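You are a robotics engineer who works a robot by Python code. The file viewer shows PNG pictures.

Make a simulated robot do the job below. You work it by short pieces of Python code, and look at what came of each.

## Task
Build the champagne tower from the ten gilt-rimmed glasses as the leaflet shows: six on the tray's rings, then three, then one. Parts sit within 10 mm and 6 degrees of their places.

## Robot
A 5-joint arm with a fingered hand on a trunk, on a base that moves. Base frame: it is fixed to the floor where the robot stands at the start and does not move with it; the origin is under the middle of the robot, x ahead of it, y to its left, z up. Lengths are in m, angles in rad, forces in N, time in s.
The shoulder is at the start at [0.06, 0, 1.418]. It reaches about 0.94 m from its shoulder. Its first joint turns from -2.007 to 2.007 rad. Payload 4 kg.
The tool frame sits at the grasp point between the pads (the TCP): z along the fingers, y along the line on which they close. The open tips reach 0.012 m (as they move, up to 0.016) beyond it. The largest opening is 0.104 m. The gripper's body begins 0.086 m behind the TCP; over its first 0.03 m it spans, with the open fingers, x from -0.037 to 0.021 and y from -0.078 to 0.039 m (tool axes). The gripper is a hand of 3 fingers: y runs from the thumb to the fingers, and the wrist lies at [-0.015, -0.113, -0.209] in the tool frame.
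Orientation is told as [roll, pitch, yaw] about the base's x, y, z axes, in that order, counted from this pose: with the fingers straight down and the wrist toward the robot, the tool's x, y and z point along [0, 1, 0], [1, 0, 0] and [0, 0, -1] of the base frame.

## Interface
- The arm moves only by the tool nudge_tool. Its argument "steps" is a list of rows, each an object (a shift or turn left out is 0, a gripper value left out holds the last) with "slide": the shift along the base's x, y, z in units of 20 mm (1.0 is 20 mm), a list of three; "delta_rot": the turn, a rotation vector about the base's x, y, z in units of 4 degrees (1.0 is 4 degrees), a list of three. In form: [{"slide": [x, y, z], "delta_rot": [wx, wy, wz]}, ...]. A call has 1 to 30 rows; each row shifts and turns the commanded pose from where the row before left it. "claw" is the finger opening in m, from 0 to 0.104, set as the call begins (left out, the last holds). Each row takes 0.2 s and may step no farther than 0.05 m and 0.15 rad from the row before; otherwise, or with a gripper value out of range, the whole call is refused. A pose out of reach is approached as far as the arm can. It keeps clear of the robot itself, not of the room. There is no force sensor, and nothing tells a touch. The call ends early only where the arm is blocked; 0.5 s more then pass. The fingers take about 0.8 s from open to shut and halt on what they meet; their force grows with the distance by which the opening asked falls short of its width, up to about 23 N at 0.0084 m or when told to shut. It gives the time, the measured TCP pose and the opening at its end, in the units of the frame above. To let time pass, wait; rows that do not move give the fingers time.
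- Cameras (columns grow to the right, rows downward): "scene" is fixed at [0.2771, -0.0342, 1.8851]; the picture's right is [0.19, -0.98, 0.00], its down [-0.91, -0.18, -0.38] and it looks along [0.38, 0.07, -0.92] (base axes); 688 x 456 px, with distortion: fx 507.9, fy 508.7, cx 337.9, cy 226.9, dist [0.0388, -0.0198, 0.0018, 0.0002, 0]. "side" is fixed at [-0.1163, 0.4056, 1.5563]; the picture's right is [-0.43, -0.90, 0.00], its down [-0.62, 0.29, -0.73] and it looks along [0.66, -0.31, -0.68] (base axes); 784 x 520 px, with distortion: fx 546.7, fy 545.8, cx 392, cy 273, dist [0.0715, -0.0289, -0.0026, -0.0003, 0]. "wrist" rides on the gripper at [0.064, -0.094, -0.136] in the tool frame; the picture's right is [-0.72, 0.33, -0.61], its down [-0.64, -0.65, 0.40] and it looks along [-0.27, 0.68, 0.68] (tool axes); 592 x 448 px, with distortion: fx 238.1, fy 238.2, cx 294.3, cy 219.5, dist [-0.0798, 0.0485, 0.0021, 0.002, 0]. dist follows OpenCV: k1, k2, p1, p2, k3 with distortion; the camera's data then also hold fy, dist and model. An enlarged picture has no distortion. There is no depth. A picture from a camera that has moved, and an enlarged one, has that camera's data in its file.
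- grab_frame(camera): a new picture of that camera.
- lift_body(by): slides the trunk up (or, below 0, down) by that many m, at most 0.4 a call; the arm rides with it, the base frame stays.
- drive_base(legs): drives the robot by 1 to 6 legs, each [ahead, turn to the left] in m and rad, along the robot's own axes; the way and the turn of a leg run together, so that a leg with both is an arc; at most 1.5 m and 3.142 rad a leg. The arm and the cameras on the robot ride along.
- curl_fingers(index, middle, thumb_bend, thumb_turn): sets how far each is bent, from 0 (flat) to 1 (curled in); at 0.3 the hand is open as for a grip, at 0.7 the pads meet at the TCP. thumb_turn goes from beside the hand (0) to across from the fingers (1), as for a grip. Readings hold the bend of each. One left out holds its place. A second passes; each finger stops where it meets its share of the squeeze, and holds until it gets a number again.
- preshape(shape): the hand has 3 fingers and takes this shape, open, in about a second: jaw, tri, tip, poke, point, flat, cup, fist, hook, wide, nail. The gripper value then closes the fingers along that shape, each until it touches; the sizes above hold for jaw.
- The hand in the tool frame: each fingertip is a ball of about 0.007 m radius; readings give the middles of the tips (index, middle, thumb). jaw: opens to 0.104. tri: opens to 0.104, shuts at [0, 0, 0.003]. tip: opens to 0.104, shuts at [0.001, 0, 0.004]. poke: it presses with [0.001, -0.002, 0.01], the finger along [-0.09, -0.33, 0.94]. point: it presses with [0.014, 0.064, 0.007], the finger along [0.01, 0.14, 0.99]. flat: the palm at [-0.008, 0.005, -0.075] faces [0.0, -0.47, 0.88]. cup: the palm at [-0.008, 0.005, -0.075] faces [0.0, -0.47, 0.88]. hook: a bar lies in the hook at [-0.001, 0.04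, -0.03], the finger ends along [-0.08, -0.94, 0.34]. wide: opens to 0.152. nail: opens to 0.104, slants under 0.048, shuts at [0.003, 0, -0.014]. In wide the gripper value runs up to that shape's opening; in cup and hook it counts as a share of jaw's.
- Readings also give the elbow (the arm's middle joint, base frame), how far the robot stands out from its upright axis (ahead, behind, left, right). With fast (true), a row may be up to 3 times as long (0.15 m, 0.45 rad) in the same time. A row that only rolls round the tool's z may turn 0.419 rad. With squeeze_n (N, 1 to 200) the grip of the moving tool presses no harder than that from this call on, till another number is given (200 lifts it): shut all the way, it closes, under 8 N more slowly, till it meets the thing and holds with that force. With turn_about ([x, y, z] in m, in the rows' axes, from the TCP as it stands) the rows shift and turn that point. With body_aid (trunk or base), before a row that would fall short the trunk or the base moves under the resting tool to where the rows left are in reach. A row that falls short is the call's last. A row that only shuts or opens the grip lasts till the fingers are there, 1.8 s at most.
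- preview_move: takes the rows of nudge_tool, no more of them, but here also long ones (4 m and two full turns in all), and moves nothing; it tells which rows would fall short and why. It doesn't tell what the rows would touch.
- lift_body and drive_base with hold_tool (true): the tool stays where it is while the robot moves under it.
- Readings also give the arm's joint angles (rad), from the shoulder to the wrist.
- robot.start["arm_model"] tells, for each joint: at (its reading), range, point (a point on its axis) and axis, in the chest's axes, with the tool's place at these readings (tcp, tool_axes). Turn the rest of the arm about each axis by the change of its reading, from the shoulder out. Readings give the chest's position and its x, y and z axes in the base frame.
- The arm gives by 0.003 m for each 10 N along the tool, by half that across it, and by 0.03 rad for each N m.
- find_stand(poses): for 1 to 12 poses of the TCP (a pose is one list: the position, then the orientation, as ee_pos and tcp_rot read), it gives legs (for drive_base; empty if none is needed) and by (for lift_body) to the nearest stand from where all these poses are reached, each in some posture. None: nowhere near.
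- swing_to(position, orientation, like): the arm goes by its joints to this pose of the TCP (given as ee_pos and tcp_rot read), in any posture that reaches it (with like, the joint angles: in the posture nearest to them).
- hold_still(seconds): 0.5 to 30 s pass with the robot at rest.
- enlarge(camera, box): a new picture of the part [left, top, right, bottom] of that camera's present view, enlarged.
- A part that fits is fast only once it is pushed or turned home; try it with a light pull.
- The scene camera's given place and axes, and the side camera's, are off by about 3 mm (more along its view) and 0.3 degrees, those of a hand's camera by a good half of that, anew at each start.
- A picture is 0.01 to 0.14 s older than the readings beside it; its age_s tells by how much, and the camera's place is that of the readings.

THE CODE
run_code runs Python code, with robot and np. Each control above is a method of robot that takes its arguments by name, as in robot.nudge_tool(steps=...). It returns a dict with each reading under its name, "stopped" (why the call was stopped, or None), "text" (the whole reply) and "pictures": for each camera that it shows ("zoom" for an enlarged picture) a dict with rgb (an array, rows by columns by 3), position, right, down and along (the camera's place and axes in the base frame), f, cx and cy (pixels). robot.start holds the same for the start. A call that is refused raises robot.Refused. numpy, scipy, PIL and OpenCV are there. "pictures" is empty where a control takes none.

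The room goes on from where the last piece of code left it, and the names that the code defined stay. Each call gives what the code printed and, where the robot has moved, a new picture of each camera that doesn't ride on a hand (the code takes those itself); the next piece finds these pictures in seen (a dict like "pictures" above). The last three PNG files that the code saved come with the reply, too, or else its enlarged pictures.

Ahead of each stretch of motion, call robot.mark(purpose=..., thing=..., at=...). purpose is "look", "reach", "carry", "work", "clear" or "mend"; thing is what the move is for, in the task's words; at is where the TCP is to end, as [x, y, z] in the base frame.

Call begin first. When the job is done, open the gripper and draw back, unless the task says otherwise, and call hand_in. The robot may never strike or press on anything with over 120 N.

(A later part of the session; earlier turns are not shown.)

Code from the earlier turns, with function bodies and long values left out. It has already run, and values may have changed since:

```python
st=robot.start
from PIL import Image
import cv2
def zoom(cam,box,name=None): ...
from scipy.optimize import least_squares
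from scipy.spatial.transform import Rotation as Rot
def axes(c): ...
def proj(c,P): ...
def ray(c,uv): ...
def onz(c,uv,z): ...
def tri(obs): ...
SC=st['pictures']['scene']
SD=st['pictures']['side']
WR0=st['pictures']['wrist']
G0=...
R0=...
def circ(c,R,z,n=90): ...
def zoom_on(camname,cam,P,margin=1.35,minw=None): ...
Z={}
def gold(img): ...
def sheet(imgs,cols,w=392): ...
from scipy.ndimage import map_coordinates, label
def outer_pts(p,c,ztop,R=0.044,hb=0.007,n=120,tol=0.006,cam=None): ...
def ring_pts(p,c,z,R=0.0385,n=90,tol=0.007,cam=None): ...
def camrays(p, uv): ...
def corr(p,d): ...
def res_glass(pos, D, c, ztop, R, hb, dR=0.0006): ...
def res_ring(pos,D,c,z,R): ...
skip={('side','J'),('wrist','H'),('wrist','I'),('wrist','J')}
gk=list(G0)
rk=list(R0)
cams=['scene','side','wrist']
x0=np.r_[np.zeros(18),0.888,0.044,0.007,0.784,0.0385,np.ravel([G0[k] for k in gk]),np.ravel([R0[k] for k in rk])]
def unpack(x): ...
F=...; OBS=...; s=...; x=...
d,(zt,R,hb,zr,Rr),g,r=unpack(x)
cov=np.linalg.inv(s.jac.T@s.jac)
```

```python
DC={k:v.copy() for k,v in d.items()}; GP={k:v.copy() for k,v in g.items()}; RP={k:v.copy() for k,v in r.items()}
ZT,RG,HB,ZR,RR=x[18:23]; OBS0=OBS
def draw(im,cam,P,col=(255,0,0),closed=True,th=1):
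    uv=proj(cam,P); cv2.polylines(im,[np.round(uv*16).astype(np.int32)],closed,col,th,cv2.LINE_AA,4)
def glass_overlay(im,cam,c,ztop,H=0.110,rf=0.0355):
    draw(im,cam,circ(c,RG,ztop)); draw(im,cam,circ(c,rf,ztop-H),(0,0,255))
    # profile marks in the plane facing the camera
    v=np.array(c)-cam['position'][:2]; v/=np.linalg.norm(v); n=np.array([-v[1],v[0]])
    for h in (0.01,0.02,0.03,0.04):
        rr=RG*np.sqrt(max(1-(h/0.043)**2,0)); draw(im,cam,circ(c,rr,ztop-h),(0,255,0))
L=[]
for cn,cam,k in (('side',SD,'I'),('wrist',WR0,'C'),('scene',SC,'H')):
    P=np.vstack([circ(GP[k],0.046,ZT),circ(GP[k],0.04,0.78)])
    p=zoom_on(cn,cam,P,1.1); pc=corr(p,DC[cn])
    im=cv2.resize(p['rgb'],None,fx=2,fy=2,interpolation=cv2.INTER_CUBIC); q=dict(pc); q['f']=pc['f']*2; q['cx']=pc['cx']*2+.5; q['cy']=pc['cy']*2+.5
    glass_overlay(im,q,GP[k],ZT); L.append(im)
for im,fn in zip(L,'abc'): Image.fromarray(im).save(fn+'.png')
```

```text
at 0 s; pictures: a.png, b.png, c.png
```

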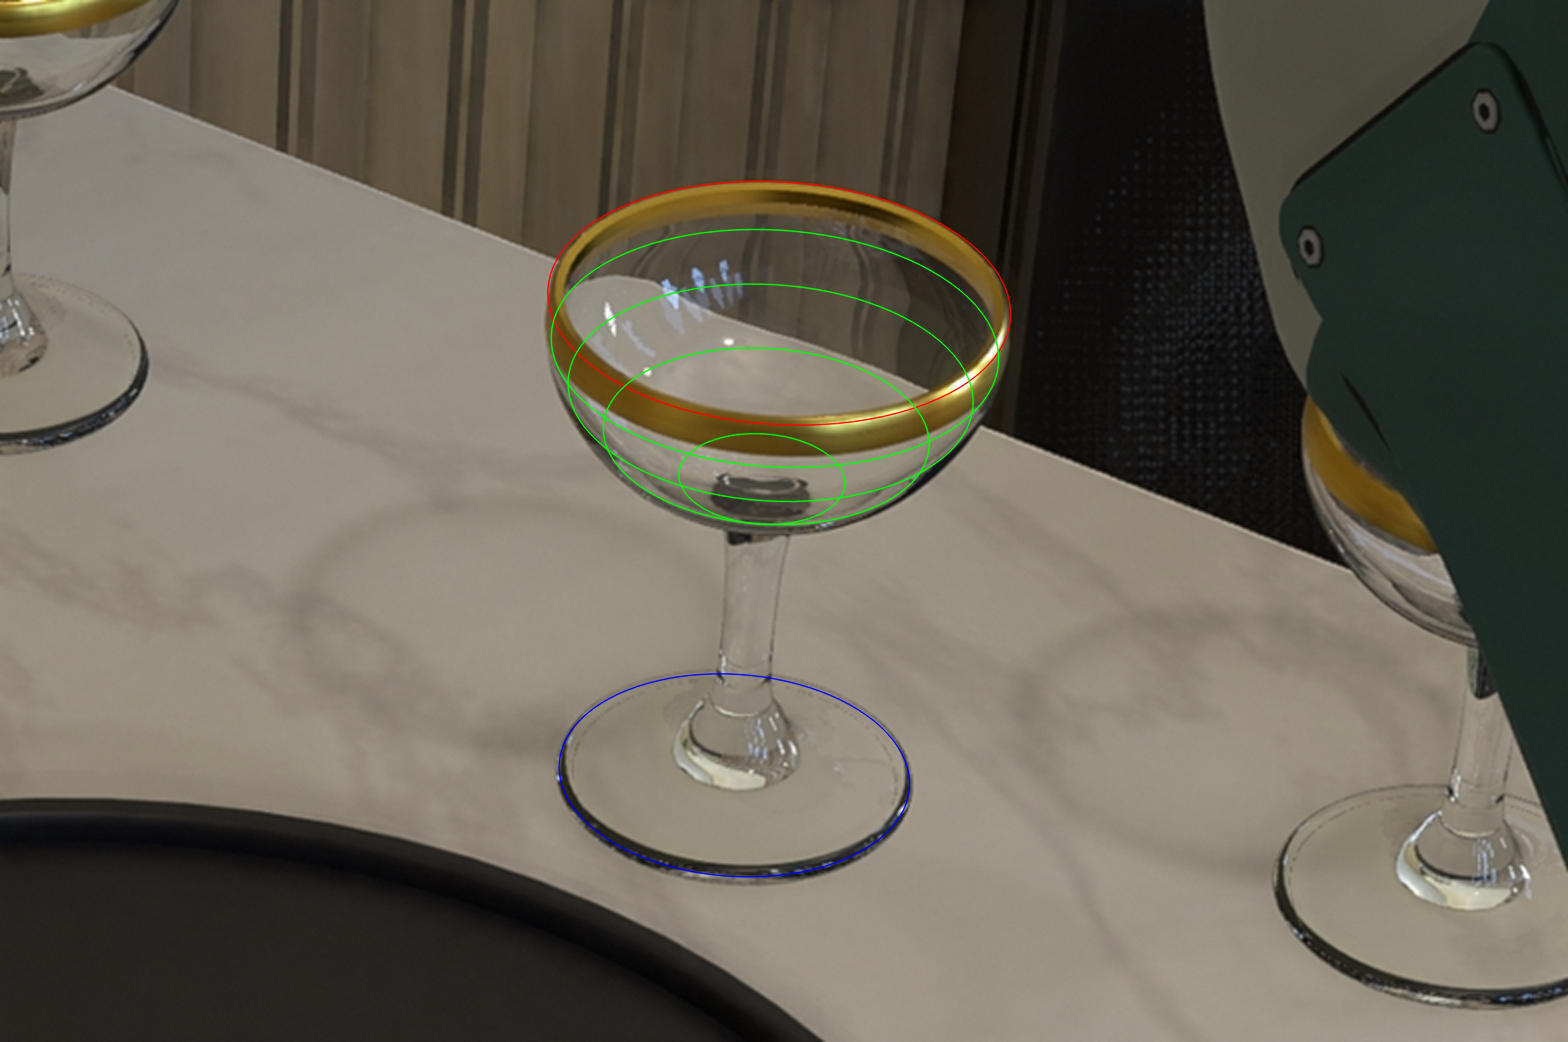

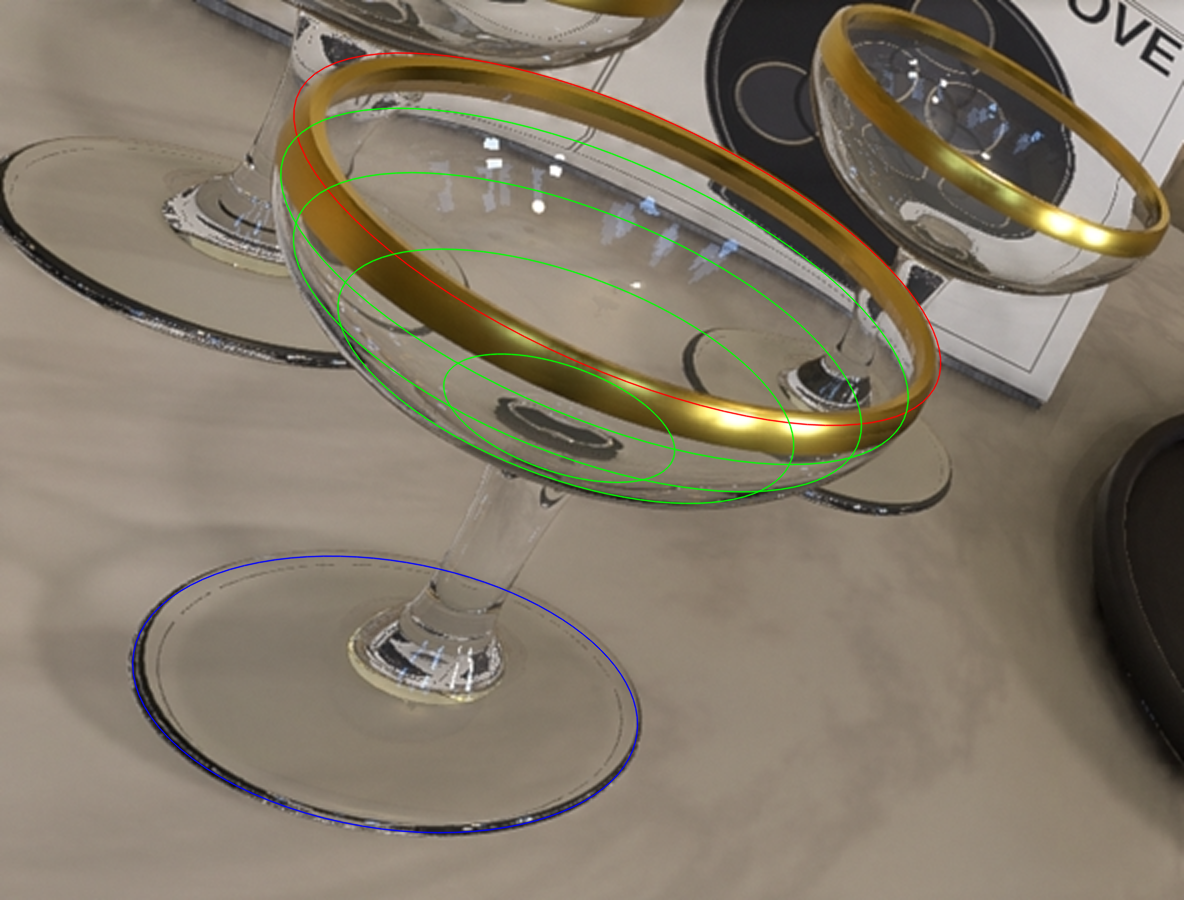

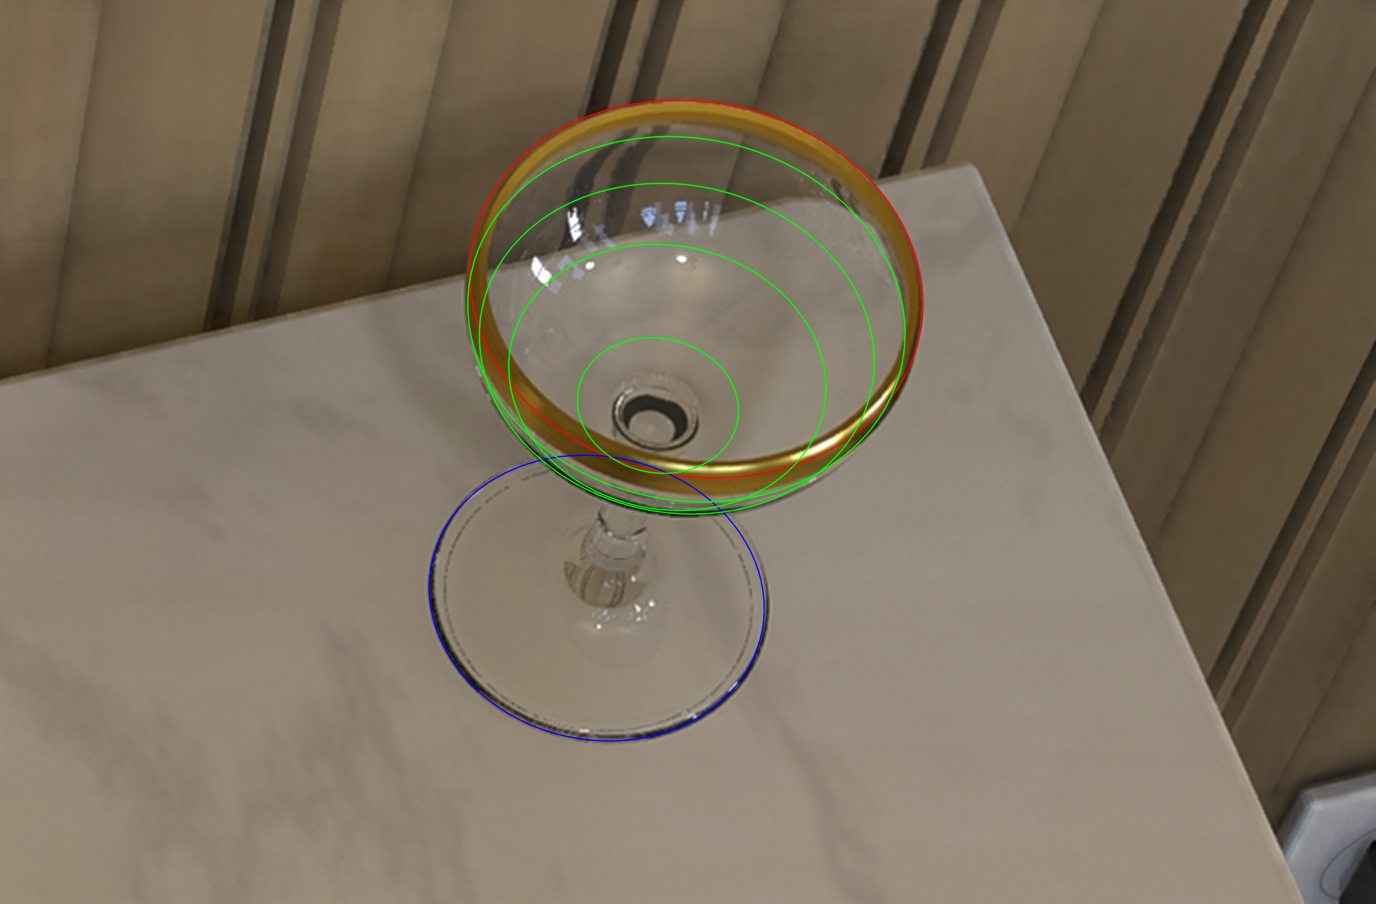

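```python
B0=np.array([[0,1,0],[1,0,0],[0,0,-1]],float).T   # columns: tool axes
def rpy2R(rpy): return Rot.from_euler('xyz',rpy).as_matrix()@B0
def R2rpy(R): return Rot.from_matrix(R@B0.T).as_euler('xyz')
Rt=rpy2R(st['tcp_rot']); print(Rt.T, np.array(st['arm_model']['tool_axes']))
pt=np.array(st['ee_pos']); tips=pt+np.array(st['fingertips'])@Rt.T
def up2(p,s=2):
    im=cv2.resize(p['rgb'],None,fx=s,fy=s,interpolation=cv2.INTER_CUBIC); q=dict(p); q['f']=p['f']*s; q['cx']=p['cx']*s+(s-1)/2; q['cy']=p['cy']*s+(s-1)/2
    if 'fy' in q: q['fy']=p['fy']*s
    return im,q
def ball(im,cam,P,r,col=(255,0,0)):
    uv=proj(cam,P)[0]; dep=((P-cam['position'])@axes(cam).T)[2]
    cv2.circle(im,tuple(np.round(uv*16).astype(int)),int(16*r*cam['f']/dep),col,1,cv2.LINE_AA,4)
for (cn,box),fn in zip((('side',[440,230,540,300]),('side',[460,305,560,375]),('wrist',[210,170,400,380])),'abc'):
    p=corr(zoom(cn,box),DC[cn]); im,q=up2(p)
    for t in tips: ball(im,q,t,0.007)
    Image.fromarray(im).save(fn+'.png')
```

```text
[[-0.012   0.9988  0.0467]
 [ 0.8818 -0.0115  0.4715]
 [ 0.4715  0.0468 -0.8806]] [[-0.0136  0.9988  0.0473]
 [ 0.8814 -0.0104  0.4722]
 [ 0.4721  0.0481 -0.8802]]
at 0 s; pictures: a.png, b.png, c.png
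```

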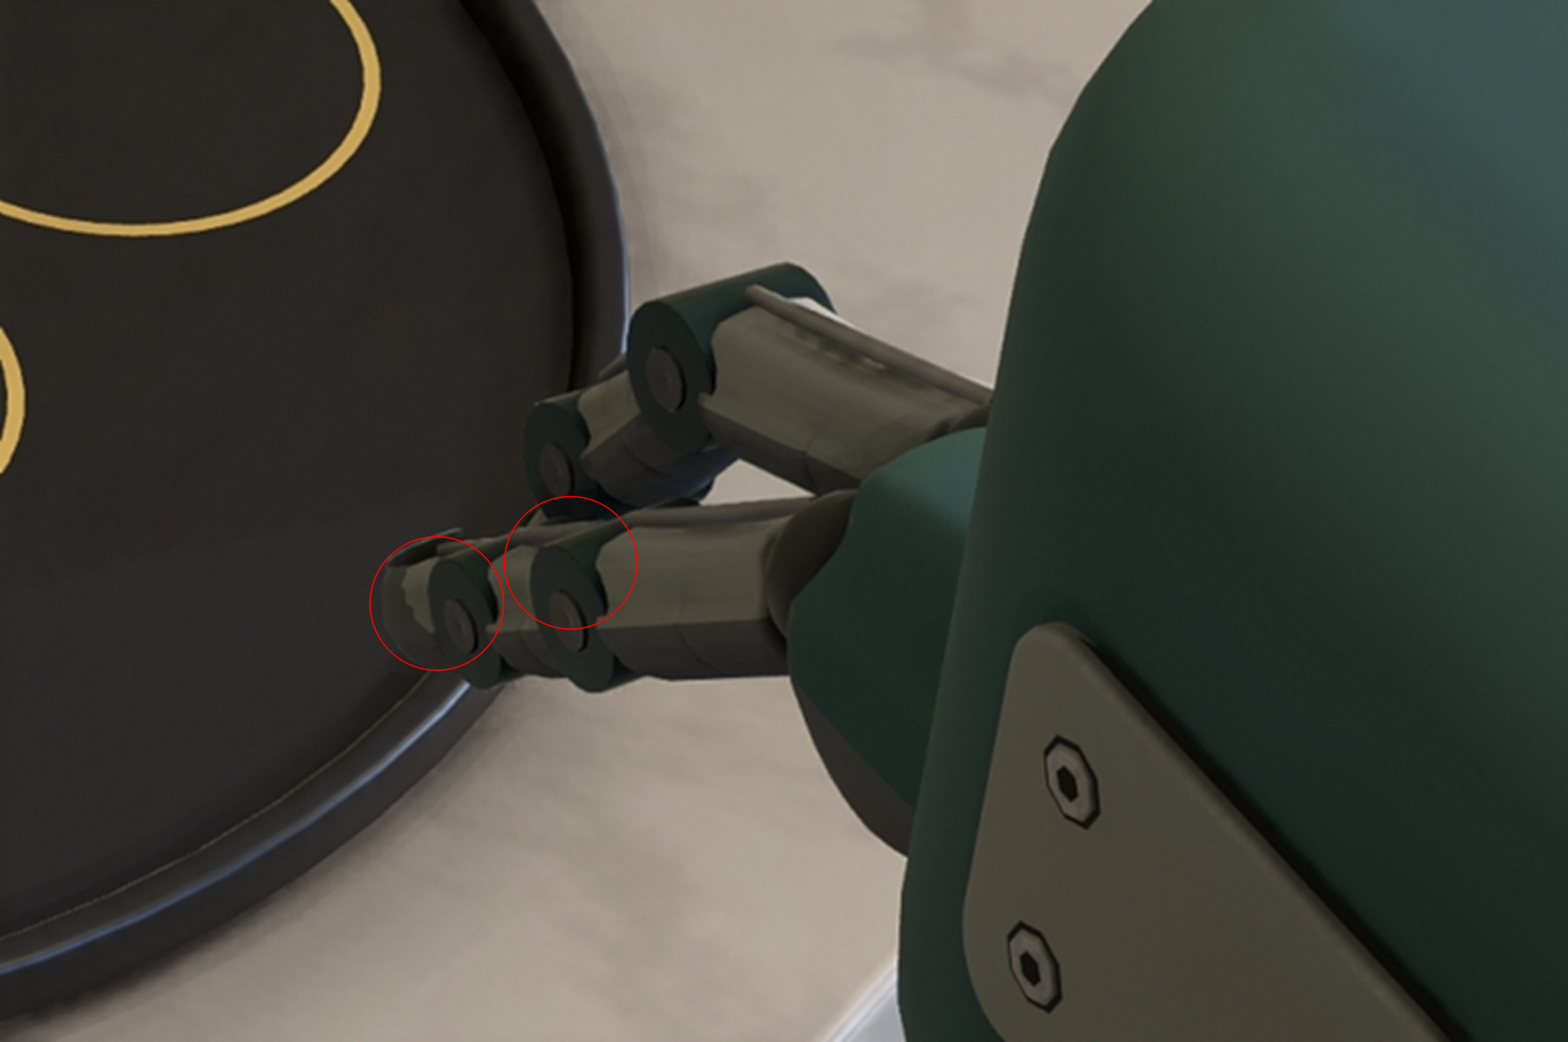

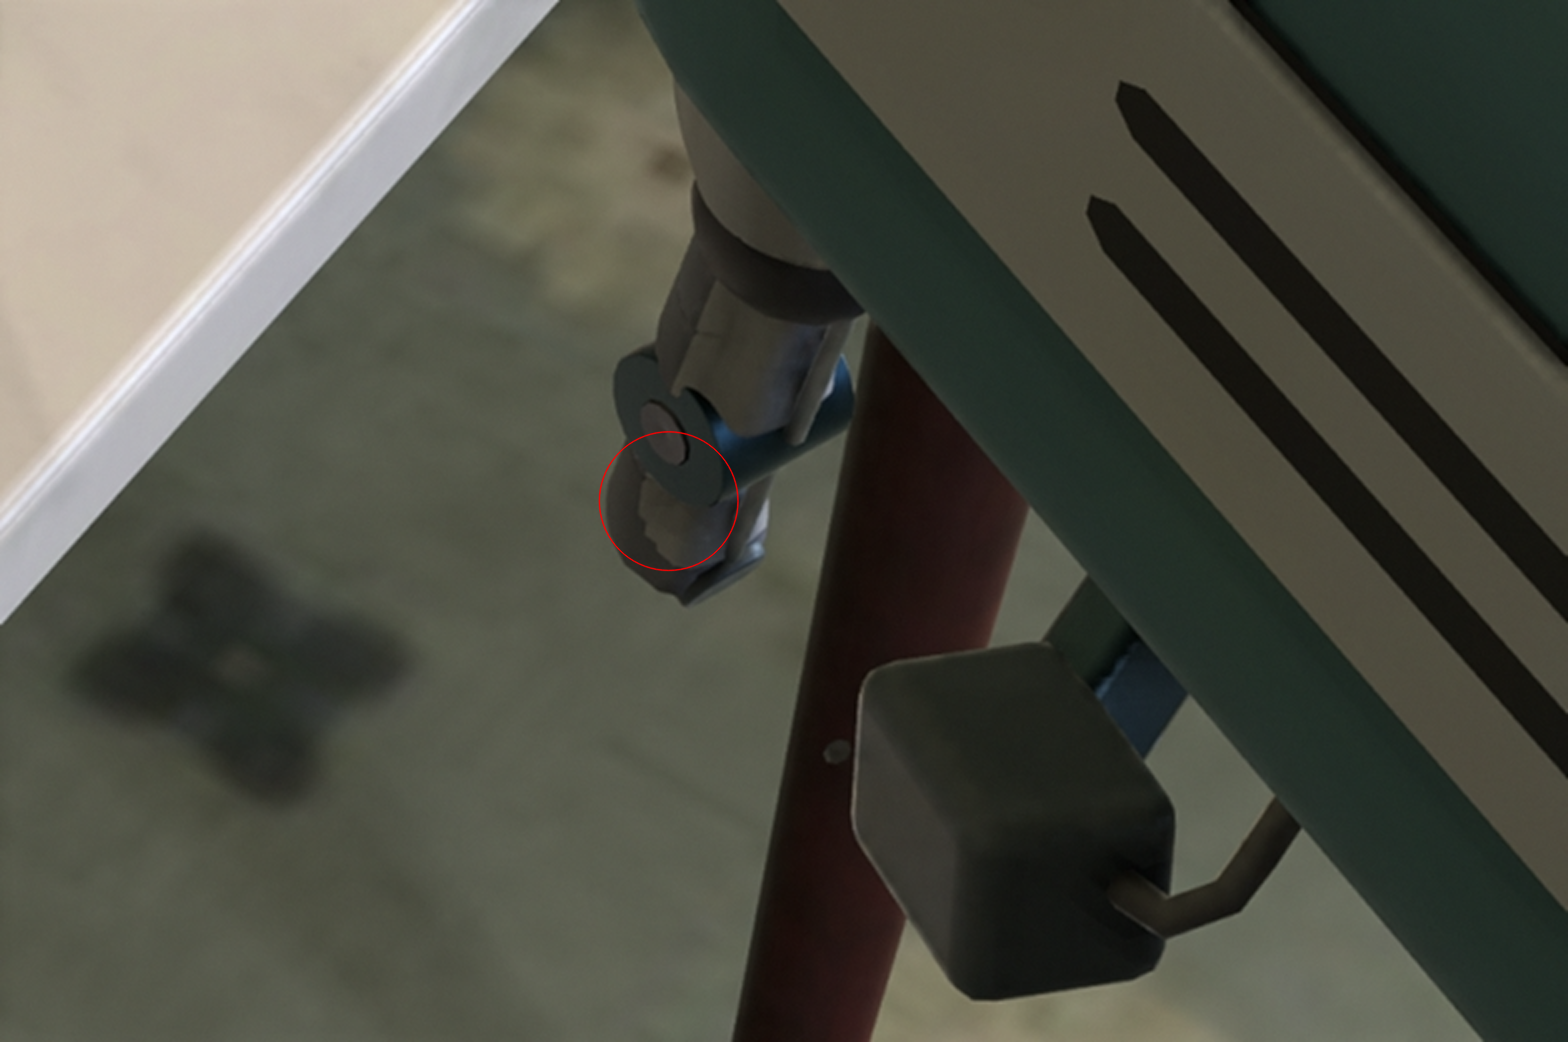

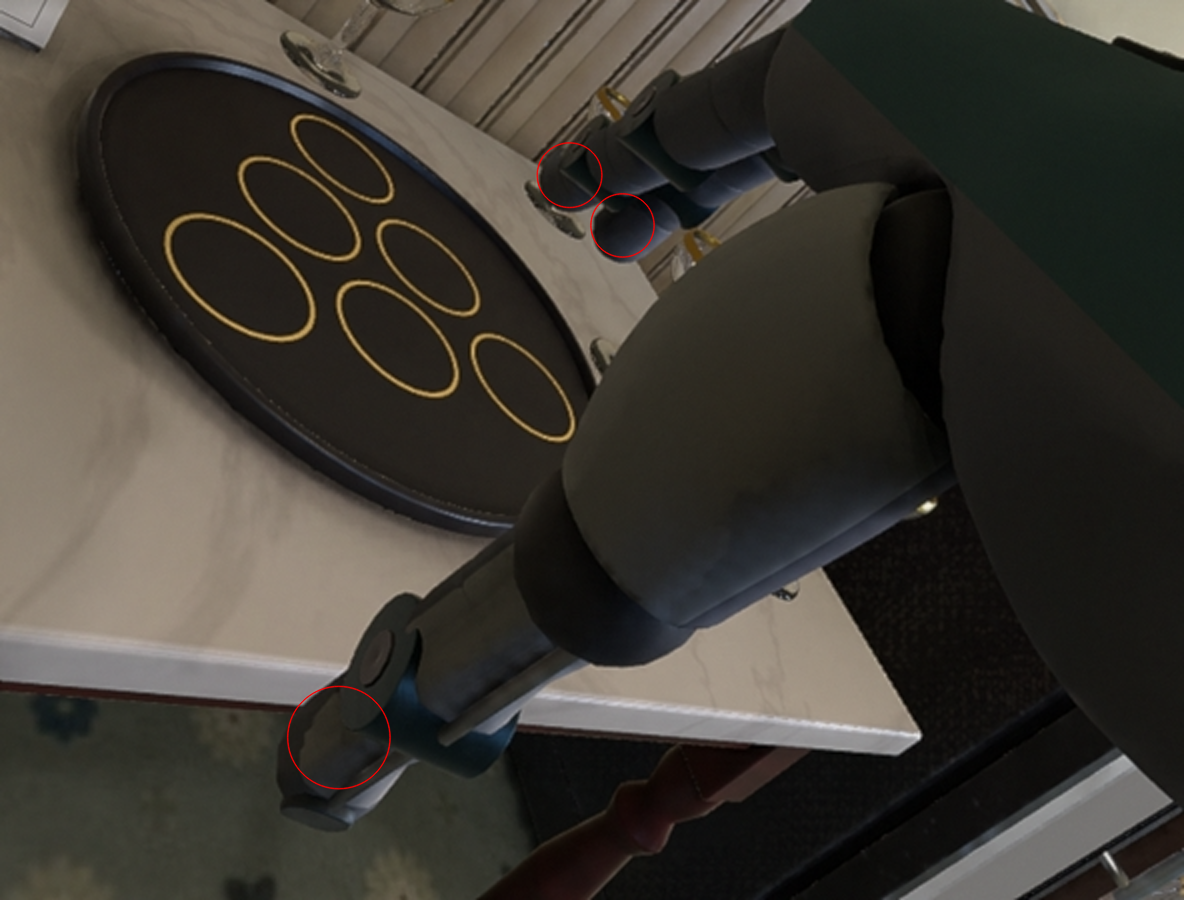

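```python
SCc=corr(SC,DC['scene']); SDc=corr(SD,DC['side'])
LF={}
for n,a,b in (('TL',(13,162),(3,263)),('TR',(237,114),(244,143)),('BR',(269,233),(317,279)),('BL',(83,278),(128,427))):
    P,res=tri([(SCc,a),(SDc,b)]); LF[n]=P; print(n,P,res)
for uv in [(85,428),(552,296),(465,97),(72,265)]: print('table',onz(SCc,uv,0.7805))
for zz in (1.25,1.29):
    print(zz,[onz(SDc,uv,zz)[0] for uv in [(515,235),(540,280),(690,440),(700,150),(735,400),(740,190)]])
pa=corr(zoom('side',[440,230,540,300]),DC['side']); pb=corr(zoom('side',[460,305,560,375]),DC['side']); pw=corr(zoom('wrist',[210,170,400,380]),DC['wrist'])
def tl(P): return (P-pt)@Rt
for n,(c1,a),b in (('iDIP',(pa,(460,622)),(580,135)),('iPIP',(pa,(565,620)),(645,95)),('iMCP',(pa,(790,590)),(775,90)),('tIP',(pb,(665,432)),(375,655)),('tMCP',(pb,(775,255)),(600,580))):
    P,res=tri([(c1,np.array(a)/2),(pw,np.array(b)/2)]); print(n,tl(P),res)
am=st['arm_model']; AT=np.array(am['at']); PTS=np.array(am['point']); AX=np.array(am['axis']); TCP0=np.array(am['tcp']); RT0=np.array(am['tool_axes']).T
U,S_,Vt=np.linalg.svd(RT0); RT0=U@Vt
W_T=RT0.T@(PTS[5]-TCP0); A_T=RT0.T@AX[6]; A_T/=np.linalg.norm(A_T); print(W_T,A_T, np.cross(PTS[6]-PTS[5],AX[6]))
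L1=np.linalg.norm(PTS[3]-PTS[1]); L2=np.linalg.norm(PTS[5]-PTS[3]); print(L1,L2)
```

```text
TL [0.625  0.6425 1.044 ] [0. 0.]
TR [0.8088 0.2664 1.0452] [0.0008 0.0008]
BR [0.6713 0.1999 0.7926] [0.0006 0.0006]
BL [0.4904 0.5798 0.7805] [0.0002 0.0002]
table [[0.2006 0.4568 0.7805]]
table [[ 0.6539 -0.4474  0.7805]]
table [[ 1.146  -0.2057  0.7805]]
table [[0.5143 0.6154 0.7805]]
1.25 [array([0.1791, 0.144 , 1.25  ]), array([0.1221, 0.159 , 1.25  ]), array([-0.0333,  0.1633,  1.25  ]), array([ 0.2132, -0.1114,  1.25  ]), array([-0.0242,  0.1146,  1.25  ]), array([ 0.1429, -0.0868,  1.25  ])]
1.29 [array([0.1407, 0.1777, 1.29  ]), array([0.0911, 0.1909, 1.29  ]), array([-0.0442,  0.1946,  1.29  ]), array([ 0.1705, -0.0446,  1.29  ]), array([-0.0362,  0.1522,  1.29  ]), array([ 0.1093, -0.0232,  1.29  ])]
iDIP [ 0.0137  0.0514 -0.0127] [0.0003 0.0003]
iPIP [ 0.0159  0.0424 -0.0369] [0. 0.]
iMCP [ 0.0071  0.0324 -0.0622] [0.0007 0.0007]
tIP [ 0.0094 -0.0548 -0.0196] [0.0003 0.0003]
tMCP [ 0.0051 -0.046  -0.0502] [0.0021 0.0021]
[-0.0151 -0.1135 -0.2093] [0.     0.6018 0.7986] [-0.  0. -0.]
0.3414074105815514 0.35662710216695537
at 0 s; pictures: 068_zoom.png, 069_zoom.png, 070_zoom.png
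```

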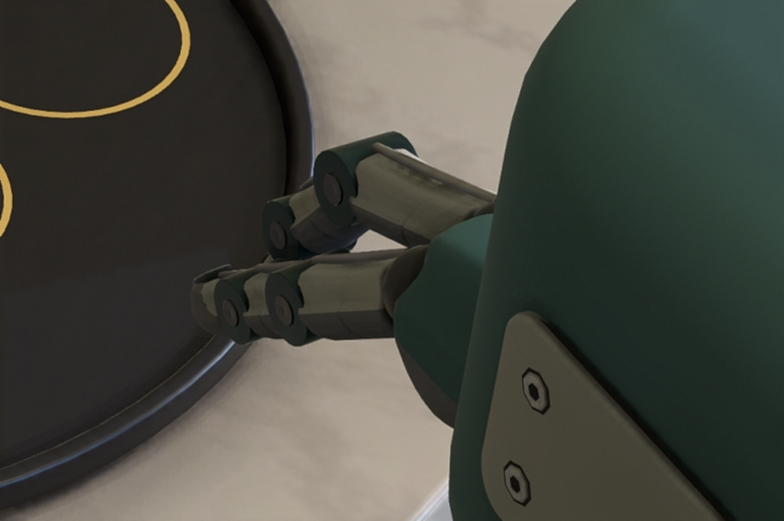

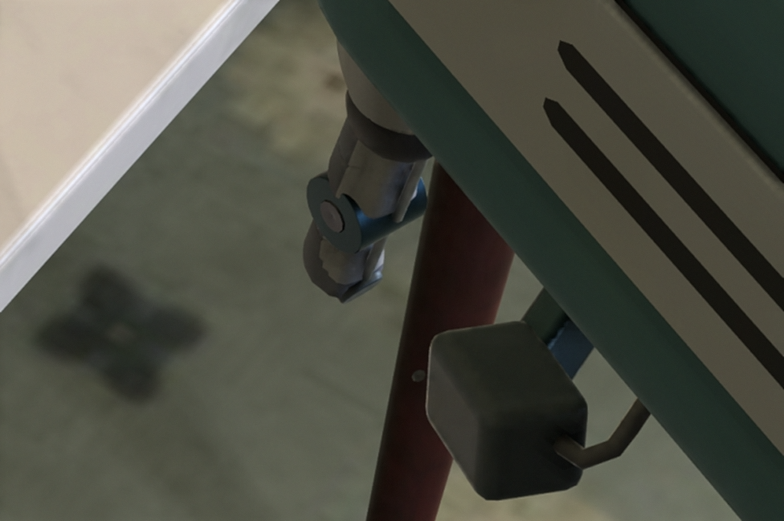

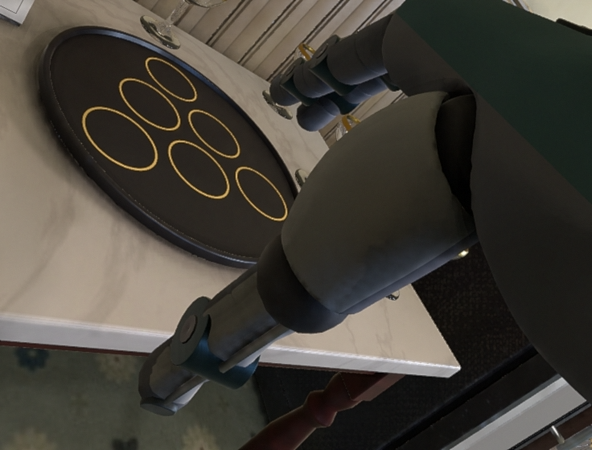

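```python
from scipy.optimize import brentq
from scipy.interpolate import CubicSpline, splprep, splev
SH=np.array([0.06,0.0,1.418])      # shoulder
C_T=np.array([-0.0012,-0.0005,-0.0025])   # bowl centre (4 mm below the rim) in the tool frame
HC=0.004; GH=0.1115
def pose(c,roll,pitch=0.0,off=None,sh=None):
    """pose of the TCP that puts tool point off at c, yaw solved for the 5-joint arm"""
    off=C_T if off is None else off; sh=SH if sh is None else sh
    az=np.arctan2(c[1]-sh[1],c[0]-sh[0])
    def f(y):
        R=rpy2R([roll,pitch,y]); W=c+R@(W_T-off)-sh; a=R@A_T
        return W[0]*a[1]-W[1]*a[0]
    a=rpy2R([roll,pitch,0])@A_T; y0=az-np.arctan2(a[1],a[0])
    y=brentq(f,y0-0.7,y0+0.7); R=rpy2R([roll,pitch,y])
    return c-R@off,R
def joints(p,R,sh=None):
    sh=SH if sh is None else sh
    W=p+R@W_T-sh; az=np.arctan2(W[1],W[0]); rr=np.hypot(W[0],W[1]); D=np.hypot(rr,W[2])
    ce=(D*D-L1*L1-L2*L2)/(2*L1*L2)
    if abs(ce)>1: return None
    e=np.arccos(ce); el=np.arctan2(W[2],rr)+np.arctan2(L2*np.sin(e),L1+L2*np.cos(e))
    u=np.array([np.cos(az),np.sin(az),0]); E=sh+L1*(np.cos(el)*u+np.sin(el)*np.array([0,0,1]))
    a=R@A_T; wp=(el-e)-np.arctan2(a[2],a@u)
    return dict(az=az,sh=np.pi/2-el,elbow=e,wrist=wp,E=E,W=W+sh,D=D)
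def hand_spheres(op):
    y=op/2+0.0066; k=(0.0586-y)
    ch=[([(0.006,y,0.004),(0.0065,0.0514-0.6*k,-0.0127),(0.007,0.0424-0.3*k,-0.037),(0.007,0.032,-0.062)],[0.0072,0.0078,0.0085,0.011]),
        ([(-0.011,y,0.004),(-0.012,0.061-0.7*k,-0.014),(-0.014,0.064-0.4*k,-0.04),(-0.016,0.035,-0.068)],[0.0072,0.008,0.01,0.011]),
        ([(0,-y-0.002,0.002),(0,-0.056+0.7*k,-0.02),(0.0,-0.047+0.4*k,-0.05),(0,-0.04,-0.1)],[0.009,0.0105,0.013,0.02]),
        ([(-0.008,0.015,-0.09),(-0.01,-0.04,-0.125),tuple(W_T)],[0.03,0.04,0.055]),
        ([(0.064,-0.094,-0.136),(0.068,-0.108,-0.15),(0.02,-0.09,-0.17)],[0.024,0.026,0.02])]
    P=[];r=[];lab=[]
    for i,(pts,rs) in enumerate(ch):
        pts=np.array(pts)
        for j in range(len(pts)-1):
            for t in np.linspace(0,1,6): P.append(pts[j]*(1-t)+pts[j+1]*t); r.append(rs[j]*(1-t)+rs[j+1]*t); lab.append(i)
    return np.array(P),np.array(r),np.array(lab)
# glass profile (radius, depth below rim)
hh=np.linspace(0.004,0.046,12)
PROF=np.vstack([[[0.0435,-0.0005]],np.c_[0.0444*np.sqrt(np.clip(1-((hh-0.004)/0.0425)**2,0,1)),hh],np.c_[np.full(8,0.006),np.linspace(0.05,0.1,8)],np.c_[np.linspace(0.01,0.036,6),np.linspace(0.104,0.109,6)],[[0.036,GH]]])
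def densify(P,n=4): return np.vstack([P[i]+(P[i+1]-P[i])*t for i in range(len(P)-1) for t in np.arange(n)/n]+[P[-1]])
PROFD=densify(PROF)
def dist_glass(P,g):  # g = (x,y,ztop)
    q=np.c_[np.hypot(P[:,0]-g[0],P[:,1]-g[1]),g[2]-P[:,2]]
    return np.min(np.linalg.norm(q[:,None]-PROFD[None],axis=2),axis=1)
def glass_pts(g,n=48):
    return np.vstack([circ(g,rr,g[2]-h,n) for rr,h in PROF])
LFP=np.array([LF['BL']*(1-u)*(1-v)+LF['BR']*u*(1-v)+LF['TL']*(1-u)*v+LF['TR']*u*v for u in np.linspace(0,1,40) for v in np.linspace(0,1,30)])
from scipy.spatial import cKDTree
LFT=cKDTree(LFP)
GL={k:np.r_[v,ZT] for k,v in GP.items()}
def clear(p,R,op,held=None,skip=(),GLs=None,sh=None):
    GLs=GL if GLs is None else GLs
    P,r,lab=hand_spheres(op); P=p+P@R.T
    j=joints(p,R,sh)
    if j is not None:
        fa=np.array([j['W']*(1-t)+j['E']*t for t in np.linspace(0,1,8)]); P=np.vstack([P,fa]); r=np.r_[r,np.full(8,0.06)]; lab=np.r_[lab,np.full(8,5)]
    out={}
    for k,g in GLs.items():
        if k in skip: continue
        if np.min(np.hypot(P[:,0]-g[0],P[:,1]-g[1])-r)>0.1: continue
        dd=dist_glass(P,g)-r; out[k+':'+['idx','mid','thumb','body','cam','arm'][lab[dd.argmin()]]]=dd.min()
    out['leaf']=np.min(LFT.query(P)[0]-r)
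    if held is not None:
        c=p+R@C_T+np.array([0,0,HC]); H=glass_pts(c,36)
        for k,g in GLs.items():
            if k==held or np.hypot(*(c-g)[:2])>0.16: continue
            out[k+':held']=dist_glass(H,g).min()
        out['leaf:held']=LFT.query(H)[0].min()
    return out
def top(o,n=3): return [(k,round(float(v)*1000,1)) for k,v in sorted(o.items(),key=lambda t:t[1])[:n]]
sh2=np.array([0.06,0,1.258])
ZTRAY=0.787; Z1=ZTRAY+GH
built={}
for k,rolls in (('r1',[0]),('r2',[0]),('r4',[-25,-30,-35,-40]),('r5',[35,40,45,50]),('r3',[0]),('r6',[-25,-30,-35,-40])):
    for ro in rolls:
        p,R=pose(np.r_[RP[k],Z1-HC],np.radians(ro),sh=sh2); j=joints(p,R,sh2)
        print(k,ro,'yaw',round(np.degrees(R2rpy(R)[2]),1),top(clear(p,R,0.106,GLs=built,sh=sh2),2),{a:round(j[a],2) for a in('sh','elbow','wrist')})
    built[k]=np.r_[RP[k],Z1]
for k in 'ABCDEF':
    for ro in (0,-35,45):
        p,R=pose(np.r_[GP[k],ZT-HC],np.radians(ro),sh=sh2); j=joints(p,R,sh2)
        print(k,ro,'yaw',round(np.degrees(R2rpy(R)[2]),1),top(clear(p,R,0.114,sh=sh2),4),{a:round(j[a],2) for a in('sh','elbow','wrist')})
```

```text
r1 0 yaw 2.8 [('leaf', 139.2)] {'sh': np.float64(1.41), 'elbow': np.float64(0.8), 'wrist': np.float64(0.29)}
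r2 0 yaw -3.6 [('r1:idx', 22.7), ('leaf', 212.1)] {'sh': np.float64(1.27), 'elbow': np.float64(1.12), 'wrist': np.float64(0.11)}
r4 -25 yaw 35.1 [('r1:mid', -2.9), ('r2:thumb', 50.1)] {'sh': np.float64(1.18), 'elbow': np.float64(1.39), 'wrist': np.float64(-0.19)}
r4 -30 yaw 39.7 [('r1:mid', 1.5), ('r2:thumb', 45.3)] {'sh': np.float64(1.18), 'elbow': np.float64(1.42), 'wrist': np.float64(-0.27)}
r4 -35 yaw 43.7 [('r1:mid', 5.5), ('r2:thumb', 41.0)] {'sh': np.float64(1.19), 'elbow': np.float64(1.45), 'wrist': np.float64(-0.35)}
r4 -40 yaw 47.1 [('r1:mid', 9.2), ('r2:thumb', 37.1)] {'sh': np.float64(1.2), 'elbow': np.float64(1.47), 'wrist': np.float64(-0.45)}
r5 35 yaw -42.9 [('r2:idx', -0.1), ('r4:thumb', 46.7)] {'sh': np.float64(1.16), 'elbow': np.float64(1.68), 'wrist': np.float64(-0.55)}
r5 40 yaw -46.2 [('r2:idx', 3.1), ('r4:thumb', 43.2)] {'sh': np.float64(1.18), 'elbow': np.float64(1.69), 'wrist': np.float64(-0.64)}
r5 45 yaw -49.0 [('r2:idx', 5.9), ('r4:thumb', 40.2)] {'sh': np.float64(1.21), 'elbow': np.float64(1.7), 'wrist': np.float64(-0.74)}
r5 50 yaw -51.3 [('r2:idx', 8.4), ('r4:thumb', 37.7)] {'sh': np.float64(1.25), 'elbow': np.float64(1.71), 'wrist': np.float64(-0.84)}
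r3 0 yaw -10.9 [('r5:thumb', 19.7), ('r2:idx', 29.6)] {'sh': np.float64(1.18), 'elbow': np.float64(1.32), 'wrist': np.float64(-0.01)}
r6 -25 yaw 36.6 [('r4:mid', -1.4), ('r5:thumb', 48.6)] {'sh': np.float64(1.06), 'elbow': np.float64(1.74), 'wrist': np.float64(-0.42)}
r6 -30 yaw 41.3 [('r4:mid', 3.1), ('r5:thumb', 43.6)] {'sh': np.float64(1.07), 'elbow': np.float64(1.76), 'wrist': np.float64(-0.5)}
r6 -35 yaw 45.3 [('r4:mid', 7.2), ('r5:thumb', 39.2)] {'sh': np.float64(1.09), 'elbow': np.float64(1.79), 'wrist': np.float64(-0.59)}
r6 -40 yaw 48.8 [('r4:mid', 11.0), ('r5:thumb', 35.3)] {'sh': np.float64(1.11), 'elbow': np.float64(1.8), 'wrist': np.float64(-0.69)}
A 0 yaw 57.2 [('A:idx', 5.4), ('D:mid', 36.8), ('B:thumb', 53.3), ('leaf', 184.1)] {'sh': np.float64(1.01), 'elbow': np.float64(1.86), 'wrist': np.float64(-0.38)}
A -35 yaw 98.1 [('A:idx', 3.9), ('B:thumb', 13.4), ('leaf', 213.3)] {'sh': np.float64(1.08), 'elbow': np.float64(1.95), 'wrist': np.float64(-0.74)}
A 45 yaw 11.4 [('A:idx', 6.2), ('D:mid', 16.3), ('B:body', 25.2), ('leaf', 179.2)] {'sh': np.float64(1.2), 'elbow': np.float64(1.97), 'wrist': np.float64(-1.01)}
B 0 yaw 43.2 [('B:idx', 5.4), ('E:mid', 40.8), ('D:idx', 52.1), ('C:thumb', 73.1)] {'sh': np.float64(0.98), 'elbow': np.float64(2.06), 'wrist': np.float64(-0.54)}
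B -35 yaw 84.5 [('B:idx', 3.9), ('A:idx', 23.6), ('C:thumb', 26.5), ('D:mid', 52.0)] {'sh': np.float64(1.07), 'elbow': np.float64(2.13), 'wrist': np.float64(-0.92)}
B 45 yaw -3.0 [('B:idx', 6.2), ('C:mid', 12.5), ('E:idx', 25.7), ('leaf', 189.2)] {'sh': np.float64(1.23), 'elbow': np.float64(2.14), 'wrist': np.float64(-1.2)}
C 0 yaw 27.0 [('C:idx', 5.4), ('E:idx', 23.8), ('F:mid', 38.7), ('B:thumb', 74.4)] {'sh': np.float64(0.97), 'elbow': np.float64(2.09), 'wrist': np.float64(-0.56)}
C -35 yaw 68.4 [('C:idx', 3.9), ('E:mid', 14.7), ('B:idx', 29.8), ('leaf', 180.2)] {'sh': np.float64(1.07), 'elbow': np.float64(2.15), 'wrist': np.float64(-0.94)}
C 45 yaw -19.3 [('C:idx', 6.2), ('B:thumb', 22.9), ('F:idx', 43.1), ('leaf', 181.5)] {'sh': np.float64(1.24), 'elbow': np.float64(2.15), 'wrist': np.float64(-1.22)}
D 0 yaw 48.1 [('D:idx', 5.4), ('A:thumb', 34.5), ('B:thumb', 50.7), ('leaf', 69.6)] {'sh': np.float64(1.12), 'elbow': np.float64(1.51), 'wrist': np.float64(-0.14)}
D -35 yaw 88.3 [('D:idx', 3.9), ('E:thumb', 42.7), ('A:cam', 46.4), ('B:cam', 50.8)] {'sh': np.float64(1.15), 'elbow': np.float64(1.63), 'wrist': np.float64(-0.49)}
D 45 yaw 2.7 [('D:idx', 6.2), ('A:thumb', 16.1), ('E:body', 36.6), ('B:body', 39.8)] {'sh': np.float64(1.23), 'elbow': np.float64(1.68), 'wrist': np.float64(-0.74)}
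E 0 yaw 33.4 [('E:idx', 5.4), ('C:thumb', 22.1), ('B:thumb', 38.2), ('F:mid', 64.0)] {'sh': np.float64(1.06), 'elbow': np.float64(1.69), 'wrist': np.float64(-0.26)}
E -35 yaw 74.0 [('E:idx', 3.9), ('C:thumb', 19.1), ('B:cam', 43.6), ('F:thumb', 43.8)] {'sh': np.float64(1.1), 'elbow': np.float64(1.79), 'wrist': np.float64(-0.61)}
E 45 yaw -12.1 [('F:mid', 0.1), ('E:idx', 6.2), ('B:thumb', 28.1), ('C:body', 30.8)] {'sh': np.float64(1.21), 'elbow': np.float64(1.83), 'wrist': np.float64(-0.87)}
F 0 yaw 21.8 [('F:idx', 5.4), ('C:thumb', 38.8), ('leaf', 42.0), ('E:thumb', 57.4)] {'sh': np.float64(1.09), 'elbow': np.float64(1.6), 'wrist': np.float64(-0.2)}
F -35 yaw 62.1 [('F:idx', 3.9), ('E:idx', 33.8), ('leaf', 50.6), ('C:cam', 52.5)] {'sh': np.float64(1.13), 'elbow': np.float64(1.71), 'wrist': np.float64(-0.55)}
F 45 yaw -23.7 [('F:idx', 6.2), ('E:thumb', 7.7), ('C:thumb', 45.2), ('leaf', 58.1)] {'sh': np.float64(1.22), 'elbow': np.float64(1.75), 'wrist': np.float64(-0.8)}
at 0 s; pictures: none, as the robot has not moved
```

```python
from scipy.interpolate import BSpline
CMD=dict(p=np.array(st['ee_pos'],float),R=rpy2R(st['tcp_rot']))
CMD['p']=np.array([0.3440,0.0280,0.9559])
def sstep(x): x=np.clip(x,0,1); return x*x*(3-2*x)
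def make_path(ctrl,roll1,pitch1=0.0,srange=(0.1,0.85),vmax=0.2,acc=0.3,vend=0.015,vstart=0.015,aend=None,off=None,start=None):
    """ctrl: control points for the bowl-centre point after the present one"""
    off=C_T if off is None else off
    p0,R0=(CMD['p'],CMD['R']) if start is None else start
    c0=p0+R0@off; ro0,pi0,_=R2rpy(R0)
    P=np.vstack([c0]+[np.array(c,float) for c in ctrl]); k=min(3,len(P)-1)
    kn=np.r_[np.zeros(k),np.linspace(0,1,len(P)-k+1),np.ones(k)]
    C=BSpline(kn,P,k)(np.linspace(0,1,300))
    s=np.r_[0,np.cumsum(np.linalg.norm(np.diff(C,axis=0),axis=1))]; u=s/max(s[-1],1e-9)
    w=sstep((u-srange[0])/(srange[1]-srange[0])); ro=ro0+(roll1-ro0)*w; pi=pi0+(pitch1-pi0)*w
    PS=[pose(c,a,b,off) for c,a,b in zip(C,ro,pi)]
    dp=np.array([np.linalg.norm(PS[i+1][0]-PS[i][0]) for i in range(len(PS)-1)])
    da=np.array([Rot.from_matrix(PS[i+1][1]@PS[i][1].T).magnitude() for i in range(len(PS)-1)])
    ds=np.hypot(dp,da*0.3)+1e-9; S=np.r_[0,np.cumsum(ds)]
    T_=np.gradient(C,axis=0); T_/=np.linalg.norm(T_,axis=1)[:,None]+1e-12
    kap=np.linalg.norm(np.gradient(T_,axis=0),axis=1)/(np.gradient(S)+1e-9)
    v=np.minimum(vmax,np.sqrt(0.6/(kap+1e-6))); v[0]=vstart; v[-1]=vend; aend=aend or acc*0.6
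    for i in range(1,len(v)): v[i]=min(v[i],np.sqrt(v[i-1]**2+2*acc*ds[i-1]))
    for i in range(len(v)-2,-1,-1): v[i]=min(v[i],np.sqrt(v[i+1]**2+2*(aend if S[-1]-S[i]<0.05 else acc)*ds[i]))
    t=np.r_[0,np.cumsum(ds/(0.5*(v[1:]+v[:-1])))]; n=max(int(np.ceil(t[-1]/0.2)),1)
    out=[]
    for tt in np.linspace(0,t[-1],n+1)[1:]:
        c=np.array([np.interp(tt,t,C[:,j]) for j in range(3)])
        out.append(pose(c,np.interp(tt,t,ro),np.interp(tt,t,pi),off))
    return out
def rows_of(path):
    p,R=CMD['p'],CMD['R']; rows=[]
    for q,Q in path:
        rows.append({'slide':[float(v) for v in (q-p)/0.02],'delta_rot':[float(v) for v in Rot.from_matrix(Q@R.T).as_rotvec()/np.radians(4)]}); p,R=q,Q
    return rows
def check(path,op,held=None,skip=(),verbose=True):
    worst={}; prev=(CMD['p'],CMD['R'])
    for i,(p,R) in enumerate(path):
        for f in (0.5,1.0):
            pp=prev[0]*(1-f)+p*f; RR_=Rot.from_rotvec(Rot.from_matrix(R@prev[1].T).as_rotvec()*f).as_matrix()@prev[1]
            for k,v in clear(pp,RR_,op,held=held,skip=tuple(skip)+((held,) if held else ())).items():
                if k not in worst or v<worst[k][0]: worst[k]=(v,i)
        prev=(p,R)
        if joints(p,R) is None: print('OUT OF REACH',i)
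    w=sorted(worst.items(),key=lambda t:t[1][0])[:5]
    if verbose: print(len(path),'rows; clearances mm:',[(k,round(float(v)*1000,1),i) for k,(v,i) in w])
    return w[0][1][0]
LOG=[]
def after(r):
    global LAST,SH
    LAST=r; mp=np.array(r['ee_pos']); mR=rpy2R(r['tcp_rot'])
    ch=np.array(r['chest position']); SH=ch+0.06*np.array(r['chest axes'][0])
    e=mp-CMD['p']; er=Rot.from_matrix(mR@CMD['R'].T).as_rotvec(); LOG.append((e,er))
    print('t',r['time_s'],'stopped',r['stopped'],'ee',mp,'meas-cmd mm',np.round(e*1000,1),'deg',np.round(np.degrees(er),2),'grip',r['gripper_width'],'SH',SH)
def go(path,**kw):
    r=robot.nudge_tool(steps=rows_of(path),**kw)
    CMD['p'],CMD['R']=path[-1]; after(r); return r
cF=np.r_[GP['F'],ZT-HC]
path=make_path([(0.43,0.05,0.97),cF+(-0.05,-0.04,0.205),cF+(0,0,0.205)],0.0,srange=(0.05,0.95))
check(path,0.114)
r=robot.preview_move(steps=rows_of(path)); print(r['text']); print(r.keys())
```

```text
14 rows; clearances mm: [('C:thumb', 115.4, 5), ('leaf', 147.0, 13), ('F:idx', 147.7, 6), ('F:mid', 165.2, 9), ('E:idx', 197.0, 10)]
every row is in reach
fingertips at the last pose, as now bent (base frame): [[0.637, 0.252, 1.087], [0.644, 0.237, 1.086], [0.53, 0.203, 1.088]]
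dict_keys(['stopped', 'text', 'every row is in reach', 'fingertips at the last pose, as now bent (base frame)', 'pictures'])
at 0 s; pictures: scene, side
```

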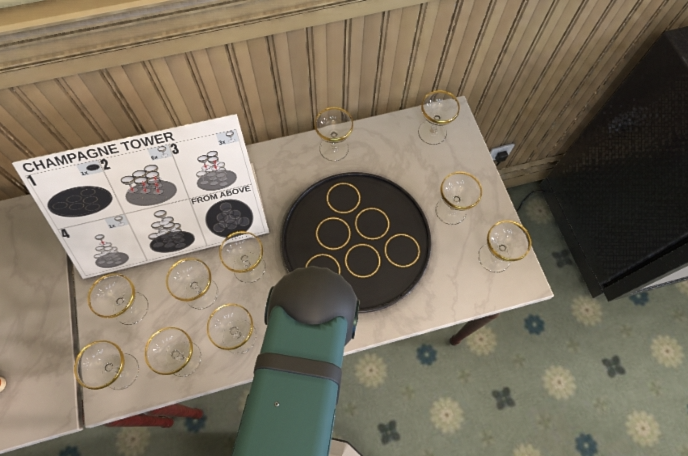

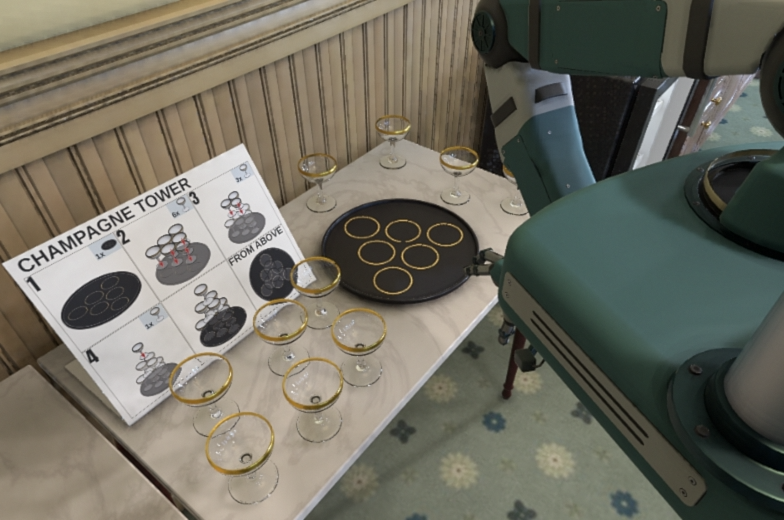

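```python
robot.mark(purpose='reach',thing='first glass',at=[float(v) for v in pose(cF,0)[0]])
r=robot.preshape(shape='wide'); print(r['fingertips'],r['bend'],r['gripper_width'],r['ee_pos'],r['tcp_rot'])
r=go(path,claw=0.114); print(r['text'])
w=robot.grab_frame(camera='wrist')['pictures']['wrist']; Image.fromarray(w['rgb']).save('a.png')
```

```text
[[0.0064, 0.0818, -0.0137], [-0.0111, 0.0805, -0.0103], [0.0024, -0.0827, -0.014]] [0.14, 0.18, 0.0, 1.0] 0.1492 [0.3441, 0.0288, 0.9559] [0.053, -0.491, -0.013]
t 4.2 stopped None ee [0.5853 0.226  1.0897] meas-cmd mm [ 0.2 -0.  -0.6] deg [ 0.18  0.01 -0.23] grip 0.1132 SH [0.0599 0.0005 1.4182]
time_s: 4.2
ee_pos: [0.5853, 0.226, 1.0897]
tcp_rot: [0.003, -0.001, 0.376]
gripper_width: 0.1132
shape: wide
bend: [0.28, 0.27, 0.38, 0.97]
fingertips: [[0.0061, 0.064, 0.0011], [-0.0109, 0.0639, 0.001], [-0.0002, -0.0648, -0.0011]]
joint angles: [-0.379, 0.866, 0.0, 1.868, 0.0, -0.237, 0.002]
elbow: [0.3244, 0.1002, 1.6088]
joints allow a turn about the tool's z of: [0.0, 0.0]
trunk travel left (down, up): [-0.931, 0.059]
robot x, y, heading: [0.0005, 0.0012, -0.0]
stands out: [0.666, 0.286, 0.326, 0.326]
chest position: [-0.0001, 0.0005, 1.4182]
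chest axes: [[1.0, 0.0, -0.0001], [0.0, 1.0, -0.0002], [0.0001, 0.0002, 1.0]]
at 4 s; pictures: scene, side, a.png
```

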